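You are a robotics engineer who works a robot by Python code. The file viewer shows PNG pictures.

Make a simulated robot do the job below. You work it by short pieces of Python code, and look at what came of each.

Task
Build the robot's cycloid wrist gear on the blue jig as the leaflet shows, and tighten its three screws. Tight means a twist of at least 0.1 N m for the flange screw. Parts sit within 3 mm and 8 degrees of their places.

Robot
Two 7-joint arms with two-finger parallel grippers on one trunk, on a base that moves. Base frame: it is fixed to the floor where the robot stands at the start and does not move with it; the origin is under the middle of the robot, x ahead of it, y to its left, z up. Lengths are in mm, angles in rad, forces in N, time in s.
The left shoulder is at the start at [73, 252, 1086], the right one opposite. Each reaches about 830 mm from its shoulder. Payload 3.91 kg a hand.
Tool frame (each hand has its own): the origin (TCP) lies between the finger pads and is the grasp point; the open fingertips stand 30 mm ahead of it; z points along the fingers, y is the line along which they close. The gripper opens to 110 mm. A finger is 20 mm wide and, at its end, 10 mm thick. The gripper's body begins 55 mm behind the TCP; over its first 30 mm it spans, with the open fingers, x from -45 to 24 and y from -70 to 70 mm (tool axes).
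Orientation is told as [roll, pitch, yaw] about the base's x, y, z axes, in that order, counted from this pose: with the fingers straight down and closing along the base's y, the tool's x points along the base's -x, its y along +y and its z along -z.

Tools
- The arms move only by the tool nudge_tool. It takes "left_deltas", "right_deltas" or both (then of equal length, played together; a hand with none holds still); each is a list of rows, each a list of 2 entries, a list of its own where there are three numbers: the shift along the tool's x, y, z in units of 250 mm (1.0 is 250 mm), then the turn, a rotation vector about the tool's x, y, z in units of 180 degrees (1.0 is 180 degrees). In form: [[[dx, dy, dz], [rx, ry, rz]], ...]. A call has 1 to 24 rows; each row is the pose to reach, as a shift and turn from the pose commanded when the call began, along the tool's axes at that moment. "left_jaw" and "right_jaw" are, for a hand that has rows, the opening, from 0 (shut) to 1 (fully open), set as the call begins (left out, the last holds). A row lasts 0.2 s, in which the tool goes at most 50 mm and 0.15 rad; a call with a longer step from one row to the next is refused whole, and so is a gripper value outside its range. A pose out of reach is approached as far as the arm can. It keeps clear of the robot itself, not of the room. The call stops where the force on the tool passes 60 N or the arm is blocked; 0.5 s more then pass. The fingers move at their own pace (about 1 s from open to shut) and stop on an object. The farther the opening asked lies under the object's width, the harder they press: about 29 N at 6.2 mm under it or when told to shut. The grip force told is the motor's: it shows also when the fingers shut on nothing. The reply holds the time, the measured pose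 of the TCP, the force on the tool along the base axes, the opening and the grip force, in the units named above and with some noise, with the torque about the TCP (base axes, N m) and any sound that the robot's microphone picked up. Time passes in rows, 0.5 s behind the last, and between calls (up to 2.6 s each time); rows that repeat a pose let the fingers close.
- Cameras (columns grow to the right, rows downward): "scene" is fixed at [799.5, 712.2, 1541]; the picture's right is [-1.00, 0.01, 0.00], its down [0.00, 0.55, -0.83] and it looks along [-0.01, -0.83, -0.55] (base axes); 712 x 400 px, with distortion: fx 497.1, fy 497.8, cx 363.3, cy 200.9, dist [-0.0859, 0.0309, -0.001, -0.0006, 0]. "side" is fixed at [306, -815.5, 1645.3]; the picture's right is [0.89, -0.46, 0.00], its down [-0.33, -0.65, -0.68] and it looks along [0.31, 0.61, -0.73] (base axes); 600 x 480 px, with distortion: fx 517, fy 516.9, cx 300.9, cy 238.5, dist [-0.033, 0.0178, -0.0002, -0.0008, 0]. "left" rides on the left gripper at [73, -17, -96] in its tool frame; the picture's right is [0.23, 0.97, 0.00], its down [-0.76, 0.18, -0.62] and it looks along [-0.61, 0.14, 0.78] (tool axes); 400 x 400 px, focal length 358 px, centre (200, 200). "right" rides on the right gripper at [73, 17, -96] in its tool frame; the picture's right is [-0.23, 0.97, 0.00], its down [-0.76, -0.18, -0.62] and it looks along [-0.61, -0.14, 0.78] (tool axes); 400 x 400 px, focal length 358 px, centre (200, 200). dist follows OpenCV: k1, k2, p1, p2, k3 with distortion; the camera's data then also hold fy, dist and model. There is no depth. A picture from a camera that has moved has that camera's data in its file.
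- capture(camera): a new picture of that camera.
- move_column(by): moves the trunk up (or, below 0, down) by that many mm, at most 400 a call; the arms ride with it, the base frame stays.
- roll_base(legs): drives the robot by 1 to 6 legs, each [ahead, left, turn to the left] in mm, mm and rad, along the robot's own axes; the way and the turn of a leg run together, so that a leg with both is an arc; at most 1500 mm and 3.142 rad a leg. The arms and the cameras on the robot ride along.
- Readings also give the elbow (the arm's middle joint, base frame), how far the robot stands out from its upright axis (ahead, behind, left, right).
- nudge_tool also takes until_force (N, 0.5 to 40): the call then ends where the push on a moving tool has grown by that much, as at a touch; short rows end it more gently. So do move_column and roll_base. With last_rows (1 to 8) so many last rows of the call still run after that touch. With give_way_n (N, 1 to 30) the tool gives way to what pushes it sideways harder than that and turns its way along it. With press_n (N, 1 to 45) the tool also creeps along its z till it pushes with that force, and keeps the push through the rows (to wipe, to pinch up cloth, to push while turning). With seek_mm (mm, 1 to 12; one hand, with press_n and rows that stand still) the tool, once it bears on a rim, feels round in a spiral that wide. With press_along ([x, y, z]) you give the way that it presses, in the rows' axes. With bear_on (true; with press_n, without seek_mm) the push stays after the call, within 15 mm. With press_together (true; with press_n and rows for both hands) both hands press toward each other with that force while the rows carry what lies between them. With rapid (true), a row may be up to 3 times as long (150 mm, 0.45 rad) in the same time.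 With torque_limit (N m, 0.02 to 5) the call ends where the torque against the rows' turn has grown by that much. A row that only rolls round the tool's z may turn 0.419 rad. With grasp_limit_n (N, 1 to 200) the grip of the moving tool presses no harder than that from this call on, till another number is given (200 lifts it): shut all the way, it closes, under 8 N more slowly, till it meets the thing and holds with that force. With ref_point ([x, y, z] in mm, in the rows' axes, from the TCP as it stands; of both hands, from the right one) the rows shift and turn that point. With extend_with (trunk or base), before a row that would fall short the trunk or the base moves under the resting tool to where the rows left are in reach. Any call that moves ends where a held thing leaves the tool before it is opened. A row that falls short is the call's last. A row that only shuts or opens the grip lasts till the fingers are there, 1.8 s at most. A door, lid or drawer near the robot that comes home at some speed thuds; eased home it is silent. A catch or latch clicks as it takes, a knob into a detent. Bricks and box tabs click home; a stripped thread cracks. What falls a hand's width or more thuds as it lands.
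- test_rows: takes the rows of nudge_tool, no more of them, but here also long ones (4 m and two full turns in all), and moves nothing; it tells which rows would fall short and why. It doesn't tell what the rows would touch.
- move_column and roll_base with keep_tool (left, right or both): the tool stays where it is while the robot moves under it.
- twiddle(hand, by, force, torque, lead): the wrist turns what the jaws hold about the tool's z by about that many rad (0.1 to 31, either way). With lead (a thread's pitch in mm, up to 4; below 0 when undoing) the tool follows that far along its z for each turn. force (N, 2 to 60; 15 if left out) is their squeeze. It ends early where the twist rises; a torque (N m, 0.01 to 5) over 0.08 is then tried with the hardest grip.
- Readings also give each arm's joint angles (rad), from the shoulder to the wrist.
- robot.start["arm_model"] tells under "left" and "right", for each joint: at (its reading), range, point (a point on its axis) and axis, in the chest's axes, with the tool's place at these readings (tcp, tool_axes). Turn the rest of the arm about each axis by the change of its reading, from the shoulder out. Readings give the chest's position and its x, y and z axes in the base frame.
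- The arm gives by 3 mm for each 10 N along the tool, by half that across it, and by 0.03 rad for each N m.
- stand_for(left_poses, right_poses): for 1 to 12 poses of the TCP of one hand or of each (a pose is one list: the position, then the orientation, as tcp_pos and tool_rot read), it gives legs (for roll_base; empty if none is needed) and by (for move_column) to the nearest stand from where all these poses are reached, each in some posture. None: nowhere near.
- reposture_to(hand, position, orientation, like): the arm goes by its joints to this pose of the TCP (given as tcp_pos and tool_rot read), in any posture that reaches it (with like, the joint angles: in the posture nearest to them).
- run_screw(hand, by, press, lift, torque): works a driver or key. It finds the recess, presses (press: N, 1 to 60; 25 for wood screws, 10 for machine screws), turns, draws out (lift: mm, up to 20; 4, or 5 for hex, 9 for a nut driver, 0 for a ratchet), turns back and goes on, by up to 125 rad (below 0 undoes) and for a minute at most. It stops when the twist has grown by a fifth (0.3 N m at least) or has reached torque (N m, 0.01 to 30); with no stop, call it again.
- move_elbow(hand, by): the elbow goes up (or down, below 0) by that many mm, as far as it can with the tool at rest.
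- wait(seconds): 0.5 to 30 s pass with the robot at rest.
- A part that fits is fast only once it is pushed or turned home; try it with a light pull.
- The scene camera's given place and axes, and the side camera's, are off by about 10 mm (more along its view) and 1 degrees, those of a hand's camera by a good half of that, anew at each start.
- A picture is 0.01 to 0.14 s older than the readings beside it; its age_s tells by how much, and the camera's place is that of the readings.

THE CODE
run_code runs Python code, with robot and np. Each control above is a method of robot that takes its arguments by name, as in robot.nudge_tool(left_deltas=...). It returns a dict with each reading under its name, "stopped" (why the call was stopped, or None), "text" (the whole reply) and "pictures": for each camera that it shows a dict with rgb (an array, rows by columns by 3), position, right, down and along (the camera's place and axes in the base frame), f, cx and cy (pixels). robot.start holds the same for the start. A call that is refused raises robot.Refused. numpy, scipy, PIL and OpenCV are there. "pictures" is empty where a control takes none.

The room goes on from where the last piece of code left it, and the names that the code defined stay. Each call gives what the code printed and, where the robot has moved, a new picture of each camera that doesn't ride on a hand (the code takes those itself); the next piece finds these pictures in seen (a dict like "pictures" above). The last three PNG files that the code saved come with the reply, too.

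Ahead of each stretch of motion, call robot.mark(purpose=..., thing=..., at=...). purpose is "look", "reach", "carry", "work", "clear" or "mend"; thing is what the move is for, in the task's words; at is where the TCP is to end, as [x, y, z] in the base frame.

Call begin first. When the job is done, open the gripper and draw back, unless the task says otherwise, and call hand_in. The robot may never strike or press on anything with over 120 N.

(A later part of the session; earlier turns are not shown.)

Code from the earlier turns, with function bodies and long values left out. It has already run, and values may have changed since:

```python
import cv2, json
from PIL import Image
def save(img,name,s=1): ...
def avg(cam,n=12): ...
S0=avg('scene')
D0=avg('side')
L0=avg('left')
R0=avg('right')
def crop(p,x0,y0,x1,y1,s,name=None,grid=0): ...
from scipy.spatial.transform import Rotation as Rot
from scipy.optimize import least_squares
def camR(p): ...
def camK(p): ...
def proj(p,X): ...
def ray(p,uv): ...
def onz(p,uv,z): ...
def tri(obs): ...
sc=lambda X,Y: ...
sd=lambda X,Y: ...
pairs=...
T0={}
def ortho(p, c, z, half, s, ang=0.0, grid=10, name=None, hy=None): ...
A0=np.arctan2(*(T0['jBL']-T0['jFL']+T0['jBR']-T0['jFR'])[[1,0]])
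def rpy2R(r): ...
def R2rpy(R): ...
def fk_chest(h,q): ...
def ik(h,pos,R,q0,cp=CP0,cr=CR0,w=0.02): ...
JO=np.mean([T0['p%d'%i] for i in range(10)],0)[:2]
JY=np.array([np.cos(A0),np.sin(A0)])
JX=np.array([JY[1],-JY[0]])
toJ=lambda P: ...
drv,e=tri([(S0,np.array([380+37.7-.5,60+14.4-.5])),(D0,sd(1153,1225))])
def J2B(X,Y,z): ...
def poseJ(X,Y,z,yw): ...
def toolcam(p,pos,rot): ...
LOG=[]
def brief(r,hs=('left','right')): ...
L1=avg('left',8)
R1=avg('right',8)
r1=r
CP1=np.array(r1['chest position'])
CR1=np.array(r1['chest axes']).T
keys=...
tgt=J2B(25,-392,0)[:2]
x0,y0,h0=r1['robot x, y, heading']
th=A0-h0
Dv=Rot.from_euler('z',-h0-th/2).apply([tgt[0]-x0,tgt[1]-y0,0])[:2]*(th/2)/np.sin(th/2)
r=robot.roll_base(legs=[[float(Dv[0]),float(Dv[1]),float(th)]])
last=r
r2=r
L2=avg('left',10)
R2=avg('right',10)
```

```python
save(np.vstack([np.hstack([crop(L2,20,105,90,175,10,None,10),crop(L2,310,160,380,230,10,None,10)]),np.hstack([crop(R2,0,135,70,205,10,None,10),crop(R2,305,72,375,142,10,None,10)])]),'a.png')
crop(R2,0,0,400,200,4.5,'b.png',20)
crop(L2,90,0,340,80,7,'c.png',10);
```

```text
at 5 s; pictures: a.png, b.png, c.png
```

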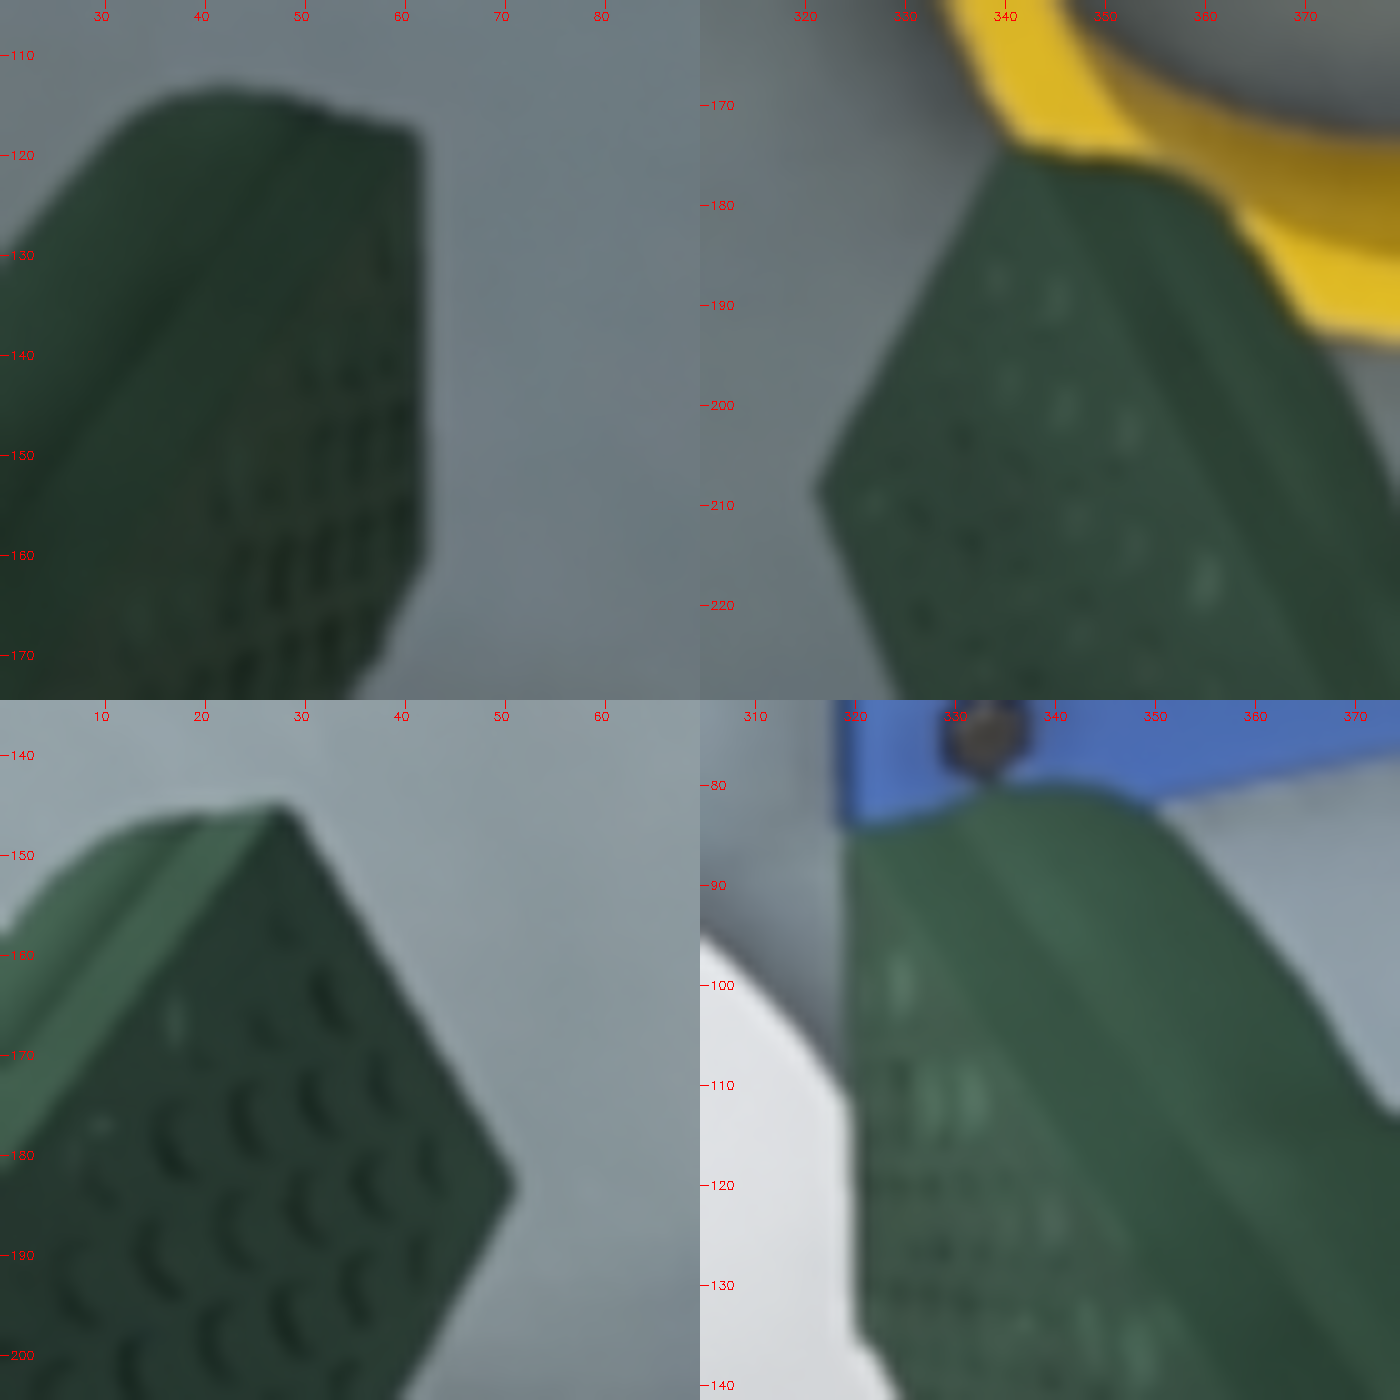

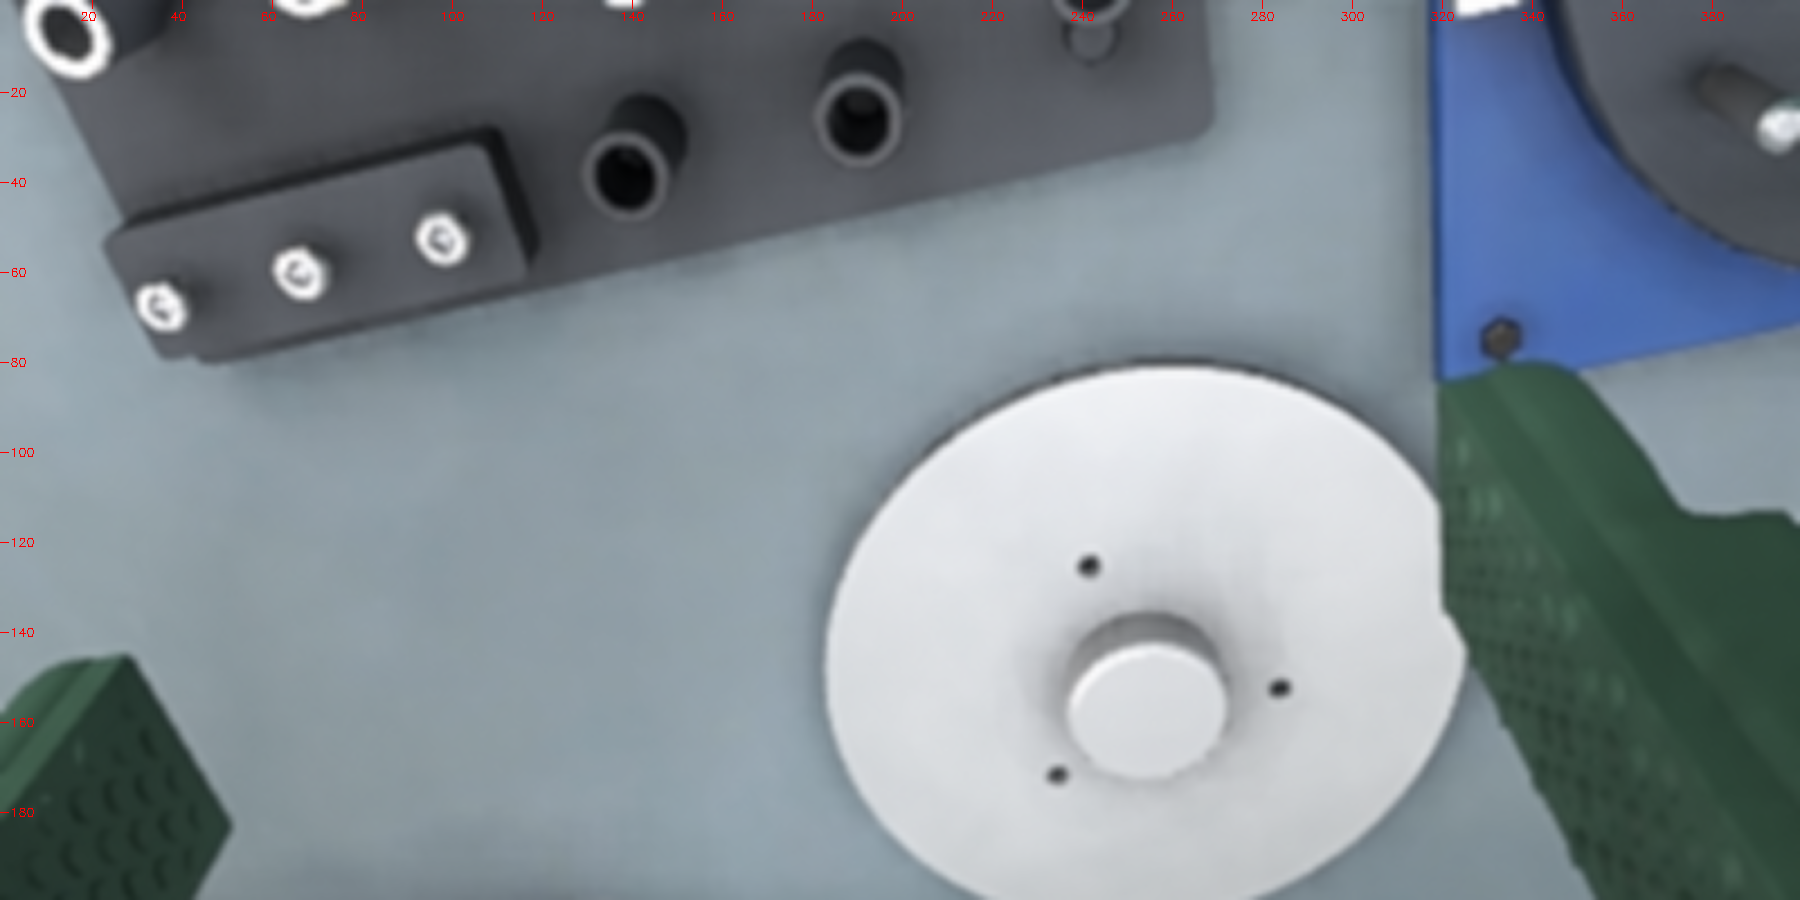

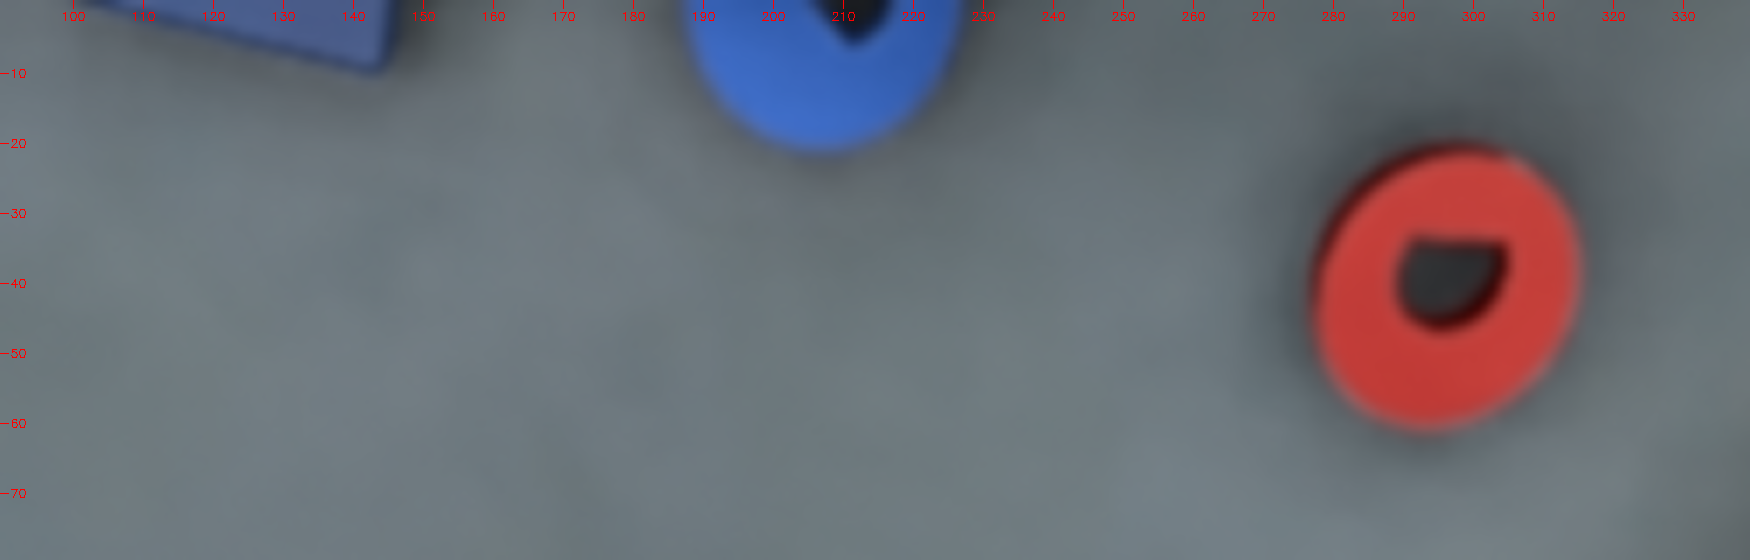

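```python
import copy
def rv(v): return Rot.from_rotvec(v).as_matrix()
def mount0(h):
    sg=-1 if h=='left' else 1
    al=np.array([-0.6066,-sg*0.1418,0.7823]); al/=np.linalg.norm(al)
    rt=np.array([-sg*0.2277,0.9737,0]); rt-=al*(al@rt); rt/=np.linalg.norm(rt)
    return np.array([73.,sg*17,-96]), np.array([rt,np.cross(al,rt),al])   # pos, rows=cam axes in tool
def tcp_meas(h,r,p):
    R1_=rpy2R(r[h+'_tool_rot']); t1=np.array(r[h+'_tcp_pos'])
    if p is None: return t1,R1_
    mp,mR=mount0(h); R2_=camR(p).T@mR
    Rm=Rot.from_matrix([R1_,R2_]).mean().as_matrix()
    t2=np.asarray(p['position'])-Rm@mp
    return (t1+t2)/2,Rm
SH={}   # shots
def addshot(name,h,r,p,pre=False):
    t,R=tcp_meas(h,r,p); SH[name]=dict(h=h,t=t,R=R,rgb=p['rgb'],obs={},pre=pre,gap=r[h+'_finger_gap'],r=r,dt=np.zeros(6),p=p); return SH[name]
FIX={'scene':dict(p=S0,d=np.zeros(6),obs={}),'side':dict(p=D0,d=np.zeros(6),obs={})}
MNT={'left':np.zeros(6),'right':np.zeros(6)}
FOBS={'left':[((10,-55,30),(61.8,117.2)),((-10,-55,30),(62.3,160.8)),((10,55,30),(339.8,173.8)),((-10,55,30),(320.6,208.3))],
      'right':[((10,-55,30),(28.3,144.2)),((-10,-55,30),(51.6,183.2)),((10,55,30),(318.5,84.5)),((-10,55,30),(320,134.5))]}
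def mkcam(pos,Rrows,base): 
    q={k:base[k] for k in base if k in('f','fy','cx','cy','dist','rgb')}; q.update(position=pos,right=Rrows[0],down=Rrows[1],along=Rrows[2]); return q
HB=dict(f=357.7,cx=199.5,cy=199.5)
def tcam(h,m=None,rgb=None):
    m=MNT[h] if m is None else m; mp,mR=mount0(h); q=mkcam(mp+m[:3],mR@rv(m[3:]).T,HB); q['rgb']=rgb; return q
def shotpose(s,dt=None):
    dt=s['dt'] if dt is None else dt; return s['t']+dt[:3], rv(dt[3:])@s['R']
def scam(s,m=None,dt=None):
    if isinstance(s,str): s=SH[s]
    t,R=shotpose(s,dt); c=tcam(s['h'],m); q=mkcam(t+R@c['position'],camR(c)@R.T,HB); q['rgb']=s['rgb']; return q
def fcam(k,d=None,rgb=None):
    F=FIX[k]; d=F['d'] if d is None else d; q=mkcam(F['p']['position']+d[:3],camR(F['p'])@rv(d[3:]).T,F['p'])
    if rgb is not None: q['rgb']=rgb
    return q
LM={k:v.copy() for k,v in T0.items()}
for k,(a,b) in pairs.items():
    FIX['scene']['obs'][k]=sc(*a); FIX['side']['obs'][k]=sd(*b)
FIX['side']['obs']['fh2']=sd(827,1028); LM['fh2']=onz(D0,sd(827,1028),847)[0]
FIX['scene']['obs']['drv']=np.array([417.2,73.9]); FIX['side']['obs']['drv']=sd(1153,1225); LM['drv']=drv
for nm,a,b in [('go0',(252,1084),(450,224)),('go1',(461,1135),(347,233)),('go2',(299,1251),(386,174)),('gr0',(566,809),(385,393)),('gr1',(658,935),(303,342)),('gr2',(454,916),(409,321))]:
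    FIX['scene']['obs'][nm]=sc(*a); FIX['side']['obs'][nm]=sd(*b); LM[nm]=tri([(S0,sc(*a)),(D0,sd(*b))])[0]
s=addshot('R0','right',robot.start,R0,True); c=lambda X,Y:np.array([X/4-.5,40+Y/4-.5])
for k,v in dict(p0=(776,757),p1=(860,681),p2=(996,654),p3=(1119,692),p4=(1177,773),p9=(771,847),q0=(862,796),q1=(1069,773),jFR=(799,433),jFL=(1331,609),jBR=(632,817),r0=(516,374),r1=(477,513),r2=(336,316),r3=(309,462),r4=(168,318),r5=(170,455),b0=(454,594),b1=(286,589),fh1=(344,810),fh2=(272,901),fh0=(437,915),knob=(339,908)).items(): s['obs'][k]=c(*v)
s=addshot('R2','right',r2,R2); c=lambda X,Y:np.array([X/4.5-.5,Y/4.5-.5])
for k,v in dict(s0=(442,238),s1=(300,273),s2=(161,307),b2=(626,175),b1=(858,119),r9=(68,32),jBR=(1501,339),p9=(1780,128),fh1=(1089,566),fh0=(1280,688),fh2=(1057,775),knob=(1148,710)).items(): s['obs'][k]=c(*v)
s=addshot('L0','left',robot.start,L0,True); c=lambda X,Y:np.array([X/6-.5,120+Y/6-.5])
for k,v in dict(goldpin=(657,676),go1=(628,572),go0=(527,747),go2=(799,753)).items(): s['obs'][k]=c(*v)
s=addshot('L2','left',r2,L2); s['obs']['red']=np.array([90+1448/7-.5,291/7-.5])
JIG=np.array([*JO,A0,66.,37.5,896.,902.])  # x,y,ang,Rpin,Rpost,zpin,zpost
def jigpts(J):
    d={}; y=np.array([np.cos(J[2]),np.sin(J[2])]); x=np.array([y[1],-y[0]])
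    for i in range(10): a=-np.radians(36*i); d['p%d'%i]=np.r_[J[:2]+J[3]*(np.cos(a)*x+np.sin(a)*y),J[5]]
    for i in range(3): a=-np.radians(120*i); d['q%d'%i]=np.r_[J[:2]+J[4]*(np.cos(a)*x+np.sin(a)*y),J[6]]
    return d
GROUPS=[['r%d'%i for i in range(10)],['b0','b1','b2'],['s0','s1','s2'],['jFR','jFL','jBL','jBR'],['fh0','fh1','fh2'],['go0','go1','go2','gr0','gr1','gr2'],['blue','red']]
FSH=np.array([10.,30.,0.])
def fproj(pos,Rr,base,X):
    c=(X-pos)@Rr.T; x=c[:,0]/c[:,2]; y=c[:,1]/c[:,2]
    if 'dist' in base:
        k1,k2,p1,p2,k3=base['dist']; r2=x*x+y*y; g=1+k1*r2+k2*r2**2
        x,y=x*g+2*p1*x*y+p2*(r2+2*x*x), y*g+p1*(r2+2*y*y)+2*p2*x*y
    return np.c_[base['f']*x+base['cx'],base.get('fy',base['f'])*y+base['cy']]
def BA(verbose=True):
    global JIG,FSH
    jp=jigpts(JIG); names=[k for k in LM if k not in jp]; sn=[k for k in SH if SH[k]['obs']]
    x0=np.r_[FIX['scene']['d'],FIX['side']['d'],MNT['left'],MNT['right'],JIG,FSH,np.concatenate([SH[k]['dt'] for k in sn]),np.concatenate([LM[k] for k in names])]
    o=34+6*len(sn); M0={h:mount0(h) for h in MNT}; FR={k:camR(FIX[k]['p']) for k in FIX}
    def f(x,rep=False):
        L=dict(zip(names,x[o:].reshape(-1,3))); L.update(jigpts(x[24:31])); res=[]; info={}
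        for i,k in enumerate(('scene','side')):
            d=x[6*i:6*i+6]; F=FIX[k]; ks=list(F['obs'])
            e=fproj(F['p']['position']+d[:3],FR[k]@rv(d[3:]).T,F['p'],np.array([L[j] for j in ks]))-np.array([F['obs'][j] for j in ks])
            res+=[e.ravel()/0.3,d[:3]/10,d[3:]/0.017]; info[k]=(ks,e)
        mm={}
        for i,h in enumerate(('left','right')):
            m=x[12+6*i:18+6*i]; mm[h]=(M0[h][0]+m[:3],M0[h][1]@rv(m[3:]).T)
            X=np.array([(np.sign(a[0])*x[31],a[1]+np.sign(a[1])*x[33],x[32]) for a,b in FOBS[h]])
            e=fproj(*mm[h],HB,X)-np.array([b for a,b in FOBS[h]])
            res+=[e.ravel()/0.5,m[:3]/6,m[3:]/0.012]; info[h]=(list(range(len(e))),e)
        res.append((x[31:34]-[10,30,0])/[.5,.7,.3])
        for i,k in enumerate(sn):
            s=SH[k]; dt=x[34+6*i:40+6*i]; t=s['t']+dt[:3]; R=rv(dt[3:])@s['R']; mp,mR=mm[s['h']]; ks=list(s['obs'])
            e=fproj(t+R@mp,mR@R.T,HB,np.array([L[j] for j in ks]))-np.array([s['obs'][j] for j in ks])
            res+=[e.ravel()/0.35,dt[:3]/(1.5 if s['pre'] else .6),dt[3:]/(0.002 if s['pre'] else .0012)]; info[k]=(ks,e)
        for g in GROUPS:
            z=np.array([L[j][2] for j in g]); res.append((z-z.mean())/0.15)
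        if rep: return info,L
        return np.concatenate(res)
    sol=least_squares(f,x0,loss='soft_l1',f_scale=2.,x_scale='jac',max_nfev=25); x=sol.x
    FIX['scene']['d'],FIX['side']['d'],MNT['left'],MNT['right']=x[0:6],x[6:12],x[12:18],x[18:24]; JIG=x[24:31]; FSH=x[31:34]
    for i,k in enumerate(sn): SH[k]['dt']=x[34+6*i:40+6*i]
    info,L=f(x,True); LM.update(L)
    sdv=np.sqrt(np.diag(np.linalg.pinv(sol.jac.T@sol.jac)))
    if verbose:
        for k,(ks,e) in info.items():
            n=np.linalg.norm(e,axis=1); print(k,'rms %.2f'%np.sqrt((n**2).mean()),[(ks[i],e[i].round(1).tolist()) for i in np.where(n>0.9)[0]], (SH[k]['dt']*[1,1,1,1e3,1e3,1e3]).round(1) if k in SH else '')
        sc_=[1,1,1,57.3,57.3,57.3]
        print('scene',x[0:6]*sc_,'side',x[6:12]*sc_); print('mL',x[12:18]*sc_,'sd',sdv[12:18]*sc_); print('mR',x[18:24]*sc_,'sd',sdv[18:24]*sc_); print('JIG',JIG,np.degrees(JIG[2]),'sd',sdv[24:31],'FSH',FSH)
BA()
for k in ('blue','red','greypin','goldpin','gr0','r0','b0','s0','knob','fh0','sh','jFR','drv'): print(k,LM[k])
```

```text
scene rms 0.23 [] 
side rms 0.20 [] 
left rms 0.49 [] 
right rms 0.75 [(3, [-0.5, -1.1])] 
R0 rms 0.26 [] [-0.8  1.6 -0.5 -1.3 -1.5 -0.4]
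R2 rms 0.21 [] [-0.2  1.4 -1.2  0.9  0.5 -0.9]
L0 rms 0.15 [] [-0.2  1.   0.1  0.4 -0.1  0.4]
L2 rms 0.03 [] [-0.1 -0.  -0.  -0.   0.1  0. ]
scene [ 2.69  3.12  0.77 -0.21  0.08  0.07] side [ 1.16 -3.51 -0.39 -0.13 -0.32  0.42]
mL [ 2.98 -2.92  6.91 -0.23  0.34  0.03] sd [0.73 1.08 1.35 0.33 0.27 0.22]
mR [-10.08   8.31   6.24   0.26   0.1   -0.63] sd [0.55 0.51 1.3  0.16 0.18 0.13]
JIG [ 654.21 -194.36   -0.58   66.45   37.32  897.07  903.37] -33.32929759488078 sd [1.1  1.11 0.   0.3  0.28 2.15 2.15] FSH [ 9.56 31.34 -0.1 ]
blue [ 807.76 -101.37  851.99]
red [874.02 -30.41 851.93]
greypin [700.4    4.83 867.04]
goldpin [775.4  118.48 867.88]
gr0 [695.22 -32.28 873.52]
r0 [ 481.33 -290.36  878.75]
b0 [ 549.19 -334.27  878.3 ]
s0 [ 489.11 -461.15  874.73]
knob [ 687.97 -436.54  865.49]
fh0 [ 716.85 -412.48  849.04]
sh [ 655.17 -193.11  894.72]
jFR [ 530.23 -223.15  853.07]
drv [ 638.34 -668.54 1066.12]
at 5 s; pictures: none, as the robot has not moved
```

```python
def jframe():
    global JO,JX,JY,A0
    JO=JIG[:2].copy(); A0=JIG[2]; JY=np.array([np.cos(A0),np.sin(A0)]); JX=np.array([JY[1],-JY[0]])
jframe()
def toJ(P): P=np.asarray(P,float); return np.r_[(P[:2]-JO)@JX,(P[:2]-JO)@JY,P[2:]]
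CMD={}
for h,k in(('left','L2'),('right','R2')):
    t,R=SH[k]['t'],SH[k]['R']; CMD[h]=np.r_[t,R2rpy(R)]
def P6(pos,yaw_deg,roll=0.,pitch=0.): return np.r_[pos,roll,pitch,A0+np.radians(yaw_deg)]
def plan(start,wps,v=42.,w=0.14,blend=25.,ramp=2.0):
    pts=[np.array(start,float)]+[np.array(p,float) for p in wps]; dense=[pts[0]]
    for i in range(1,len(pts)-1):
        a,b,c=pts[i-1],pts[i],pts[i+1]
        fa=min(0.5 if i>1 else 0.8,blend/max(np.linalg.norm((b-a)[:3]),1e-6)); fc=min(0.5,blend/max(np.linalg.norm((c-b)[:3]),1e-6))
        p0=b+(a-b)*fa; p2=b+(c-b)*fc
        for t in np.linspace(0,1,13): dense.append((1-t)**2*p0+2*t*(1-t)*b+t*t*p2)
    dense.append(pts[-1]); dense=np.array(dense); d=np.diff(dense,axis=0)
    ds=np.maximum(np.linalg.norm(d[:,:3],axis=1)/v,np.linalg.norm(d[:,3:],axis=1)/w)+1e-9; s=np.r_[0,np.cumsum(ds)]
    n=1
    while True:
        k=np.arange(n)+1; sp=np.minimum(1,np.minimum(k,n+1-k)/(ramp+0.5))
        if sp.sum()>=s[-1]: break
        n+=1
    u=np.cumsum(sp)/sp.sum()*s[-1]
    return np.array([np.interp(u,s,dense[:,j]) for j in range(6)]).T
def rows_of(h,poses):
    c=CMD[h]; R0_=rpy2R(c[3:]); out=[]
    for p in poses:
        out.append([(R0_.T@(p[:3]-c[:3])/250).tolist(),(Rot.from_matrix(R0_.T@rpy2R(p[3:])).as_rotvec()/np.pi).tolist()])
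    return out
def meas6(h,r):
    m=np.r_[r[h+'_tcp_pos'],r[h+'_tool_rot']]; m[5]+=2*np.pi*np.round((CMD[h][5]-m[5])/(2*np.pi)); return m
def run(poses,jaw=None,show=True,**kw):
    """poses: {hand: array of 6-poses}; jaw: {hand: mm}"""
    global last
    n=max(len(p) for p in poses.values())
    poses={h:np.vstack([p]+[p[-1:]]*(n-len(p))) for h,p in ((h,np.array(p)) for h,p in poses.items())}
    for i0 in range(0,n,24):
        a=dict(kw)
        for h,p in poses.items():
            a[h+'_deltas']=rows_of(h,p[i0:i0+24])
            if jaw and h in jaw and jaw[h] is not None: a[h+'_jaw']=float(np.clip(jaw[h]/110.,0,1))
        r=robot.nudge_tool(**a); LOG.append(r); last=r
        for h,p in poses.items():
            if r['stopped'] or any(k in kw for k in('press_n','give_way_n')): CMD[h]=meas6(h,r)
            else: CMD[h]=p[i0:i0+24][-1].copy()
        if r['stopped']: break
    if show:
        extra=[l for l in r['text'].split('\n') if l.split(':')[0] not in robot.start]
        print('t=%.1f n=%d stopped=%s'%(r['time_s'],n,r['stopped']),extra)
        for h in poses:
            m=meas6(h,r); print(' ',h,'J',toJ(m[:3]).round(1),'yaw %.1f'%np.degrees(m[5]-A0),'err',(m[:3]-poses[h][-1][:3]).round(1),((m[3:]-poses[h][-1][3:])*1e3).round(0),'F',r[h+'_force'],'T',r[h+'_wrist_torque'],'gap',r[h+'_finger_gap'],'gf',r[h+'_gripper_force'])
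    return r
def go(h,wps,jaw=None,v=42.,blend=25.,hold=0,ramp=2.0,**kw):
    p=plan(CMD[h],wps,v=v,blend=blend,ramp=ramp)
    if hold: p=np.vstack([p]+[p[-1:]]*hold)
    return run({h:p},{h:jaw},**kw)
def test(h,wps,**kw):
    p=plan(CMD[h],wps,**kw); p=p[np.unique(np.linspace(0,len(p)-1,min(len(p),24)).round().astype(int))]
    print('test:',len(p),robot.test_rows(**{h+'_deltas':rows_of(h,p)})['text'])
def look(name,h,n=8):
    p=avg(h,n); s=addshot(name,h,last,p); s['cmd']=CMD[h].copy(); return s
def mark(purpose,thing,at): robot.mark(purpose=purpose,thing=thing,at=[round(float(v),1) for v in at[:3]])
wp=[P6(np.r_[LM['blue'][:2],945],150)]
test('left',wp)
mark('reach','blue cam',np.r_[LM['blue'][:2],873])
r=go('left',wp,jaw=60)
s=look('L3','left'); print(r['left_joint angles'],r['chest position'])
def overlay(s,sc_=3,name='a.png',box=(0,0,400,300)):
    if isinstance(s,str): s=SH[s]
    c=scam(s); im=crop(c,*box,sc_,None,20)
    for k,X in LM.items():
        if (X-c['position'])@c['along']<20: continue
        uv=(proj(c,X)[0]+.5-box[:2])*sc_
        if 0<=uv[0]<im.shape[1] and 0<=uv[1]<im.shape[0]:
            cv2.drawMarker(im,(int(uv[0]),int(uv[1])),(255,0,255),cv2.MARKER_CROSS,7,1); cv2.putText(im,k,(int(uv[0])+5,int(uv[1])-5),0,0.45,(255,0,255),1)
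    if name: Image.fromarray(im).save(name)
    return im
overlay(s,4);
```

```text
test: 21 every row is in reach
t=9.4 n=21 stopped=None ["left joints allow a turn about the tool's z of: [3.491, -2.269]"]
  left J [-160.8   77.7  946.4] yaw 149.9 err [-0.3 -1.3  1.4] [-4.  0. -1.] F [0.0, 0.1, 0.9] T [-0.02, 0.0, 0.02] gap 60.3 gf 0.0
[2.056, 0.691, -1.906, 1.874, -1.553, 1.302, 0.639] [341.4, -14.5, 1199.0]
at 9 s; pictures: scene, side, a.png
```

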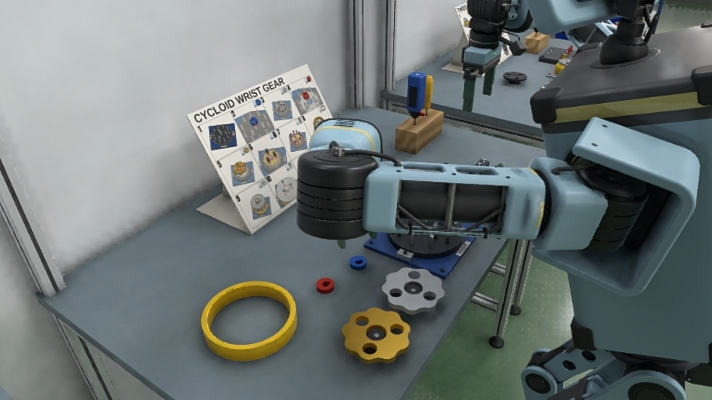

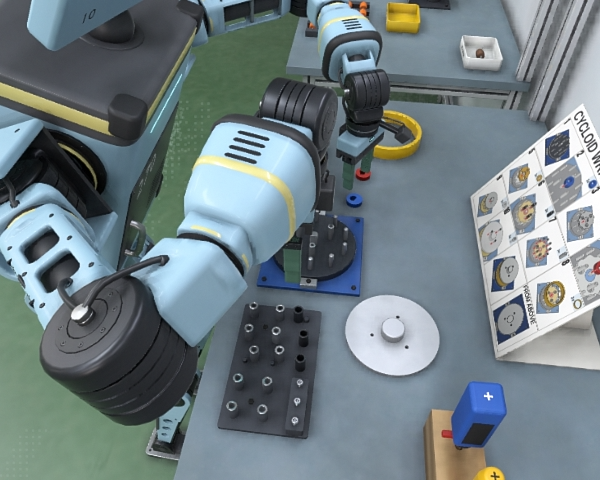

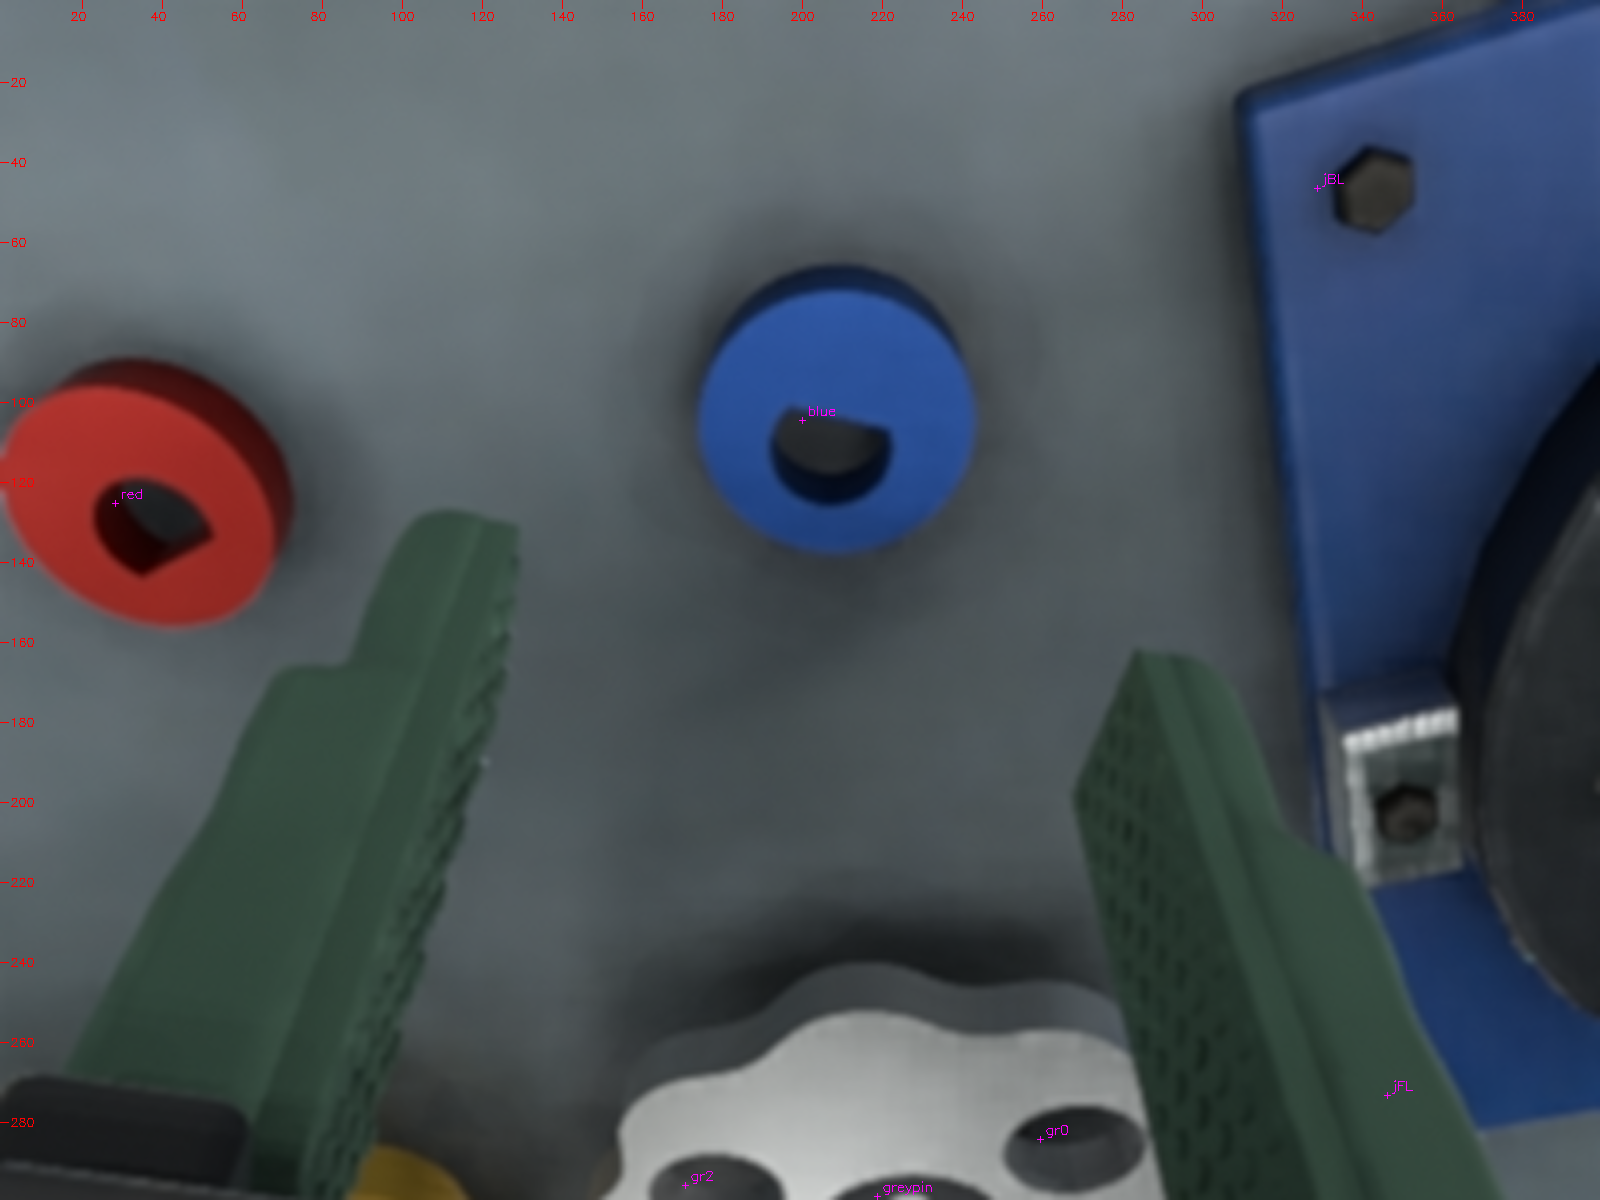

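```python
from scipy.ndimage import map_coordinates, gaussian_filter1d
def feat(c,f):
    im=np.asarray(c['rgb'],np.float32)
    if callable(f): return f(im)
    return {'g':im.mean(2),'b':im[...,2]-im[...,0],'r':im[...,0]-im[...,1],'y':(im[...,0]+im[...,1])/2-im[...,2]}[f]
def edges(c,F,P,N,w,sign,step=0.1):
    # P: Nx3 points, N: Nx3 unit normals ; returns offset along N of strongest edge, strength
    ts=np.arange(-w,w+1e-6,step); X=P[:,None]+ts[None,:,None]*N[:,None]
    uv=proj(c,X.reshape(-1,3)); ok=((uv[:,0]>0.5)&(uv[:,0]<F.shape[1]-1.5)&(uv[:,1]>0.5)&(uv[:,1]<F.shape[0]-1.5)).reshape(len(P),-1).all(1)
    v=map_coordinates(F,[uv[:,1],uv[:,0]],order=3,mode='nearest').reshape(len(P),-1)
    px=np.linalg.norm(np.diff(uv.reshape(len(P),-1,2),axis=1),axis=2).mean()
    g=gaussian_filter1d(v,max(0.5/px,1),axis=1,order=1,mode='nearest')/px
    g=np.abs(g) if sign==0 else g*sign
    i=g.argmax(1); st=g[np.arange(len(P)),i]; ok&=(i>1)&(i<len(ts)-2)
    return ts[i],st,ok
def fitcircle(c,c0,r0,f='g',sign=0,w=3.,arc=None,fixr=False,minst=3.,it=3,n=90,mask=None):
    F=feat(c,f); c0=np.array(c0,float); r=r0
    a=np.linspace(0,2*np.pi,n,endpoint=False) if arc is None else np.radians(np.concatenate([np.arange(a0,a1,360/n) for a0,a1 in arc]))
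    N=np.c_[np.cos(a)[:,None]*JX+np.sin(a)[:,None]*JY,np.zeros(len(a))]
    for k in range(it):
        t,st,ok=edges(c,F,c0+r*N,N,w if k==0 else max(w/2,1.2),sign); ok&=st>minst
        if mask is not None: ok&=mask(c0+r*N)
        E=(c0+(r+t)[:,None]*N)[ok]
        if len(E)<6: return None
        g=lambda x:np.linalg.norm(E[:,:2]-x[:2],axis=1)-(r0 if fixr else x[2])
        s=least_squares(g,np.r_[c0[:2],r],loss='cauchy',f_scale=0.2); c0[:2]=s.x[:2]; r=r0 if fixr else s.x[2]
    return dict(c=c0,r=r,med=float(np.median(np.abs(s.fun))),n=int((np.abs(s.fun)<.4).sum()),E=E,uv=proj(c,c0)[0])
def pf(nm,o): print(nm,None if o is None else 'J %s r %.2f med %.2f n %d uv %s'%(toJ(o['c']).round(2),o['r'],o['med'],o['n'],o['uv'].round(1)))
c3=scam('L3')
ob=fitcircle(c3,onz(c3,(208.5,104.5),852)[0],17.5,'b',-1); pf('blue',ob)
orr=fitcircle(c3,onz(c3,(34,126),852)[0],17.5,'r',-1); pf('red',orr)
og=fitcircle(c3,onz(c3,(268,286.5),873.5)[0],12.3,'g',1); pf('gr0',og)
c2=scam('L2'); o2=fitcircle(c2,LM['red'],17.5,'r',-1); pf('red2',o2)
o3=fitcircle(c2,LM['blue'],17.5,'b',-1); pf('blue2',o3)
SH['L3']['obs'].update(blue=ob['uv'],red=orr['uv'],gr0=og['uv'],jBL=np.array([1374/4-.5,193/4-.5]))
SH['L2']['obs'].update(red=o2['uv'],blue=o3['uv'])
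FOBS['left']+=[((10,-30.1,30),(520/4-.5,526/4-.5)),((10,30.1,30),(1137/4-.5,648/4-.5)),((-10,30.1,30),(1072/4-.5,797/4-.5))]
for k in('scene','side'):
    c=fcam(k)
    for nm,ch in(('blue','b'),('red','r')):
        o=fitcircle(c,LM[nm],17.5,ch,-1,w=4); pf(k+nm,o); print('   was',FIX[k]['obs'][nm])
BA()
for k in ('blue','red','greypin','goldpin','gr0','jBL'): print(k,LM[k])
```

```text
blue J [-157.88   74.75  852.  ] r 18.73 med 0.09 n 90 uv [208.7 106.7]
red J [-255.32   91.23  852.  ] r 18.54 med 0.09 n 77 uv [ 34.4 128. ]
gr0 J [-152.81  -59.8   873.5 ] r 12.42 med 0.09 n 90 uv [268.  287.3]
red2 J [-257.57   93.9   851.93] r 18.77 med 0.11 n 90 uv [296.   41.3]
blue2 J [-161.26   77.95  851.99] r 18.47 med 0.01 n 43 uv [207.1  -0.8]
sceneblue J [-162.85   76.86  851.99] r 18.36 med 0.04 n 90 uv [357.9 260.7]
   was [357.83 260.17]
scenered J [-258.5    93.81  851.93] r 18.29 med 0.05 n 90 uv [324.7 283.5]
   was [325.17 283.5 ]
sideblue J [-161.94   77.21  851.99] r 18.28 med 0.04 n 90 uv [353.9 198.4]
   was [353.75 198.25]
sidered J [-257.07   93.7   851.93] r 18.47 med 0.04 n 90 uv [362.6 172.3]
   was [362.75 172.25]
scene rms 0.21 [] 
side rms 0.18 [] 
left rms 0.52 [(2, [0.9, -0.4])] 
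right rms 0.59 [(3, [-0.5, -0.9])] 
R0 rms 0.24 [] [ 0.3 -1.1 -0.  -0.2  0.1  0.3]
R2 rms 0.17 [] [ 0.   0.3  0.3  0.2 -0.3 -0.5]
L0 rms 0.10 [] [-0.3 -0.2 -0.1 -0.1  0.2 -0.1]
L2 rms 0.18 [] [-0.3 -0.3  0.1 -0.3  0.3  0. ]
L3 rms 0.10 [] [ 0.2  0.2 -0.4  0.1  0.   0.2]
scene [-2.56 -3.51 -1.02 -0.52 -0.16  0.1 ] side [ 0.19 -0.77  2.76 -0.31 -0.55  0.48]
mL [ 4.76 -1.54  4.29  0.28 -0.02  0.36] sd [0.66 0.48 0.87 0.15 0.19 0.12]
mR [-8.4   9.62  3.94  0.63 -0.35 -0.55] sd [0.5  0.45 0.86 0.14 0.16 0.1 ]
JIG [ 653.3  -197.75   -0.58   66.07   37.08  904.33  910.61] -33.257240335677984 sd [0.54 0.55 0.   0.19 0.24 1.21 1.24] FSH [ 9.71 29.91  0.62]
blue [ 806.12 -105.15  859.95]
red [871.84 -34.63 859.9 ]
greypin [699.19   0.27 874.01]
goldpin [773.56 113.32 874.81]
gr0 [694.05 -36.73 880.41]
jBL [ 776.8  -168.24  860.83]
at 9 s; pictures: none, as the robot has not moved
```

```python
jframe(); c3=scam('L3')
def fitD(c,cen,ang,e_sign=1,f='g',sign=1,R=8.,flat=4.5,ecc=3.):
    # cen: cam centre (3d), ang: J-angle of flat's outward normal
    F=feat(c,f); d=lambda a:np.r_[np.cos(a)*JX+np.sin(a)*JY,0]
    a=np.radians(ang); hc=cen-e_sign*ecc*d(a)
    for it in range(3):
        o=fitcircle(c,hc,R,f,sign,w=2 if it==0 else 1.2,arc=[(np.degrees(a)+70,np.degrees(a)+290)],n=120,minst=1.5); hc=o['c']; R=o['r']
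        tt=np.linspace(-4.5,4.5,25); P=hc+flat*d(a)+tt[:,None]*d(a+np.pi/2)
        t,st,ok=edges(c,F,P,np.tile(d(a),(len(tt),1)),2. if it==0 else 1.2,sign)
        k=np.polyfit(tt[ok],t[ok],1); a-=np.arctan(k[0]); flat+=k[1]
    return dict(hc=hc,R=R,flat=flat,ang=np.degrees(a),med=o['med'])
chB=lambda im:im[...,2]; chR=lambda im:im[...,0]
o=fitcircle(c3,LM['blue'],17.5,chB,-1,w=2); pf('blue B',o); ob=o
o=fitcircle(c3,LM['red'],17.5,chR,-1,w=2); pf('red R',o); orr=o
Db=fitD(c3,ob['c'],60,1,chB); print(Db,toJ(Db['hc'])-toJ(ob['c']))
Dr=fitD(c3,orr['c'],-83,-1,chR); print(Dr,toJ(Dr['hc'])-toJ(orr['c']))
Dr2=fitD(scam('L2'),orr['c'],-83,-1,chR); print(Dr2,toJ(Dr2['hc'])-toJ(orr['c']))
def drawcirc(im,c,cen,r,box,s,col=(255,0,255)):
    a=np.linspace(0,2*np.pi,120); uv=(proj(c,np.asarray(cen)+r*np.c_[np.cos(a),np.sin(a),0*a])+.5-box[:2])*s
    cv2.polylines(im,[np.round(uv*16).astype(np.int32)],True,col,1,cv2.LINE_AA,4)
box=(0,55,260,165); im=crop(c3,*box,7)
for o,Dd in((ob,Db),(orr,Dr)):
    for dz,col in((0,(255,0,255)),(-10,(0,255,0)),(-12,(255,255,0))):
        drawcirc(im,c3,o['c']+[0,0,dz],o['r'],box,7,col); drawcirc(im,c3,Dd['hc']+[0,0,dz],Dd['R'],box,7,col)
save(im,'a.png')
# finger profile on plane x=+10 in tool frame
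tc=tcam('left',rgb=SH['L3']['rgb'])
def ontool(tc,uv,ax,val):
    d=ray(tc,uv); o=tc['position']; return o+d*((val-o[ax])/d[:,ax])[:,None]
print(ontool(tc,np.array([(520,526),(440,510),(405,528),(348,664),(285,668),(265,690),(215,810),(165,890),(65,1070)])/4-.5,0,9))
```

```text
blue B J [-161.23   76.92  859.95] r 18.20 med 0.00 n 90 uv [208.7 106.9]
red R J [-256.58   93.13  859.9 ] r 18.37 med 0.02 n 77 uv [ 34.2 128.3]
{'hc': array([ 804.77, -102.43,  859.95]), 'R': np.float64(8.056447996182124), 'flat': np.float64(4.588000000000004), 'ang': np.float64(58.55460971290604), 'med': 0.0012269024280531227} [-1.54 -2.54  0.  ]
{'hc': array([869.25, -33.25, 859.9 ]), 'R': np.float64(7.921638249224296), 'flat': np.float64(4.636000000000005), 'ang': np.float64(-80.1929636749354), 'med': 0.004112706456607107} [ 0.6  -2.77  0.  ]
{'hc': array([869.4 , -33.46, 859.9 ]), 'R': np.float64(7.690152009802594), 'flat': np.float64(4.308000000000003), 'ang': np.float64(-79.26804120300768), 'med': 0.003425961104036812} [ 0.69 -2.52  0.  ]
[[  9.   -30.87  30.98]
 [  9.   -38.41  30.95]
 [  9.   -40.68  26.39]
 [  9.   -40.22   3.78]
 [  9.   -44.53   1.72]
 [  9.   -45.11  -1.52]
 [  9.   -44.28 -15.83]
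 [  9.   -44.77 -24.09]
 [  9.   -45.05 -39.04]]
at 9 s; pictures: a.png
```

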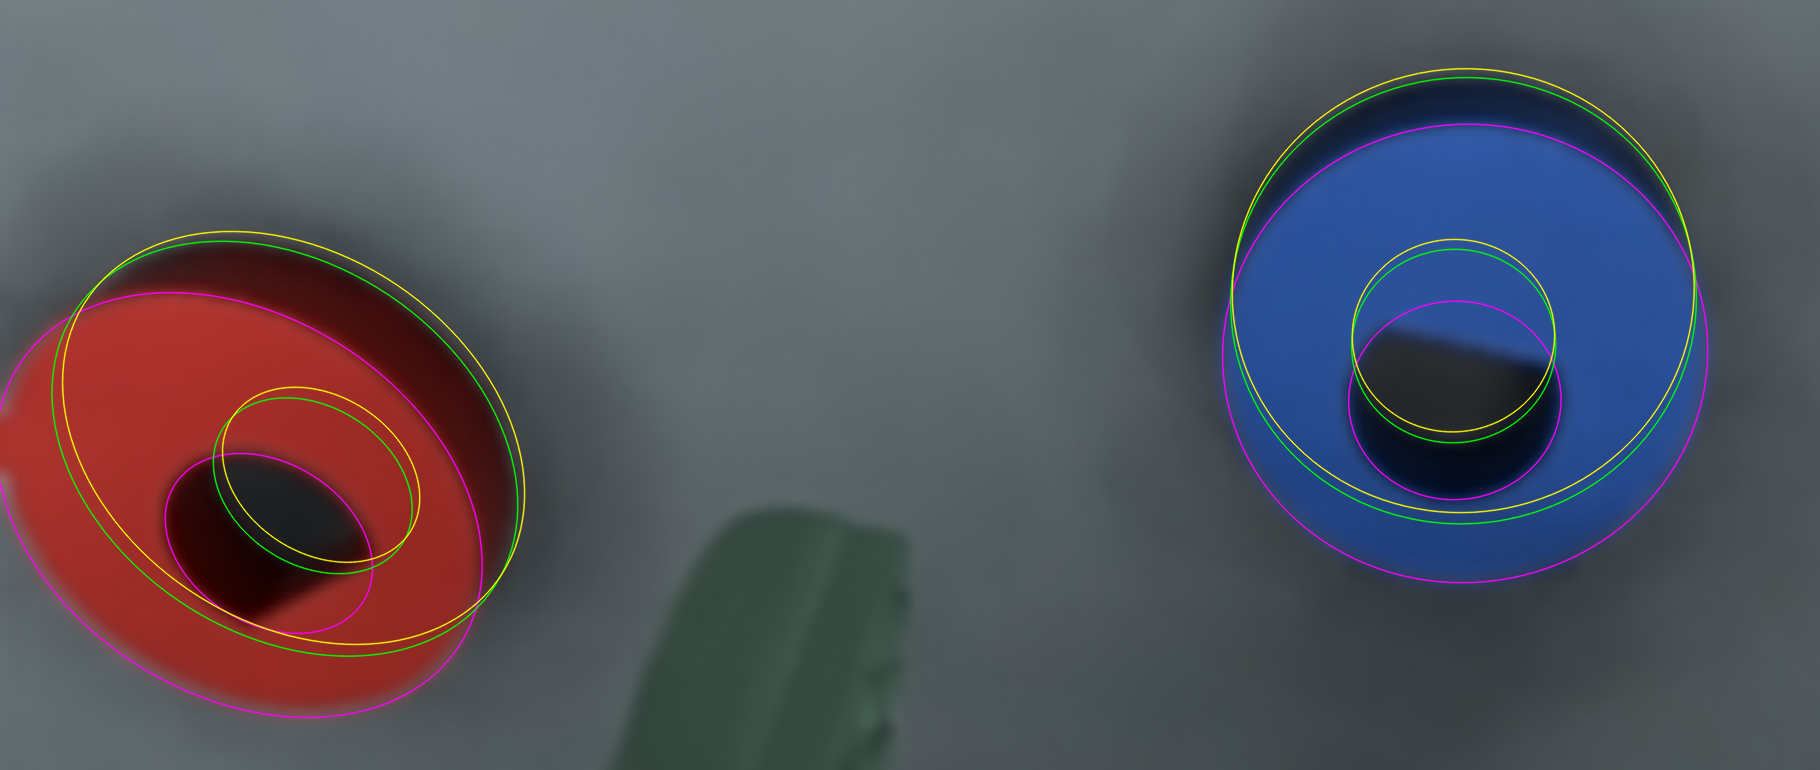

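```python
def bias(s):
    if isinstance(s,str): s=SH[s]
    t,R=shotpose(s); m=np.r_[t,R2rpy(R)]; b=m-s['cmd']; b[5]=(b[5]+np.pi)%(2*np.pi)-np.pi; return b
print('bias',bias('L3')*[1,1,1,1e3,1e3,1e3])
b=bias('L3'); b[3:]=0
g=P6(np.r_[ob['c'][:2],881.8],148.5)-b*0.7
mark('reach','blue cam',g)
r=go('left',[g],jaw=50,v=30)
r=run({'left':[CMD['left']]},{'left':0})
if 30<r['left_finger_gap']<39:
    s=look('L4','left')
    up=g.copy(); up[2]=950
    pre=P6(J2B(3,0,950),90)
    mark('carry','blue cam',P6(J2B(3,0,905),90))
    r=go('left',[up+[0,0,12,0,0,0],P6(J2B(-20,10,962),92),pre],blend=30)
    s=look('L5','left'); overlay('L4',3,'a.png'); overlay('L5',4,'b.png')
```

```text
bias [-0.06 -1.23  0.99 -2.52 -1.12 -0.24]
t=10.6 n=4 stopped=None ["left joints allow a turn about the tool's z of: [3.491, -2.269]"]
  left J [-160.2   75.7  881.1] yaw 148.3 err [-1.7 -1.1 -0. ] [-2. -4. -3.] F [0.1, -0.1, 0.2] T [0.02, -0.01, -0.02] gap 50.2 gf 0.1
t=11.1 n=1 stopped=None ['left_mean force: [0.09, -0.23, 0.02]', 'right_mean force: [-0.51, 0.01, 0.05]', "left joints allow a turn about the tool's z of: [3.491, -2.269]"]
  left J [-161.3   77.4  882.3] yaw 148.3 err [ 0.4 -1.1  1.2] [-2. -4. -3.] F [0.0, 0.2, 0.1] T [0.06, -0.01, 0.03] gap 35.3 gf 29.5
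t=13.7 n=11 stopped=None ["left joints allow a turn about the tool's z of: [2.967, -2.967]"]
  left J [  3.8   0.2 949.5] yaw 89.9 err [-0.3 -0.7 -0.5] [-2.  1. -2.] F [-0.2, 0.6, -0.6] T [0.0, -0.02, -0.03] gap 35.3 gf 28.7
at 14 s; pictures: scene, side, a.png, b.png
```

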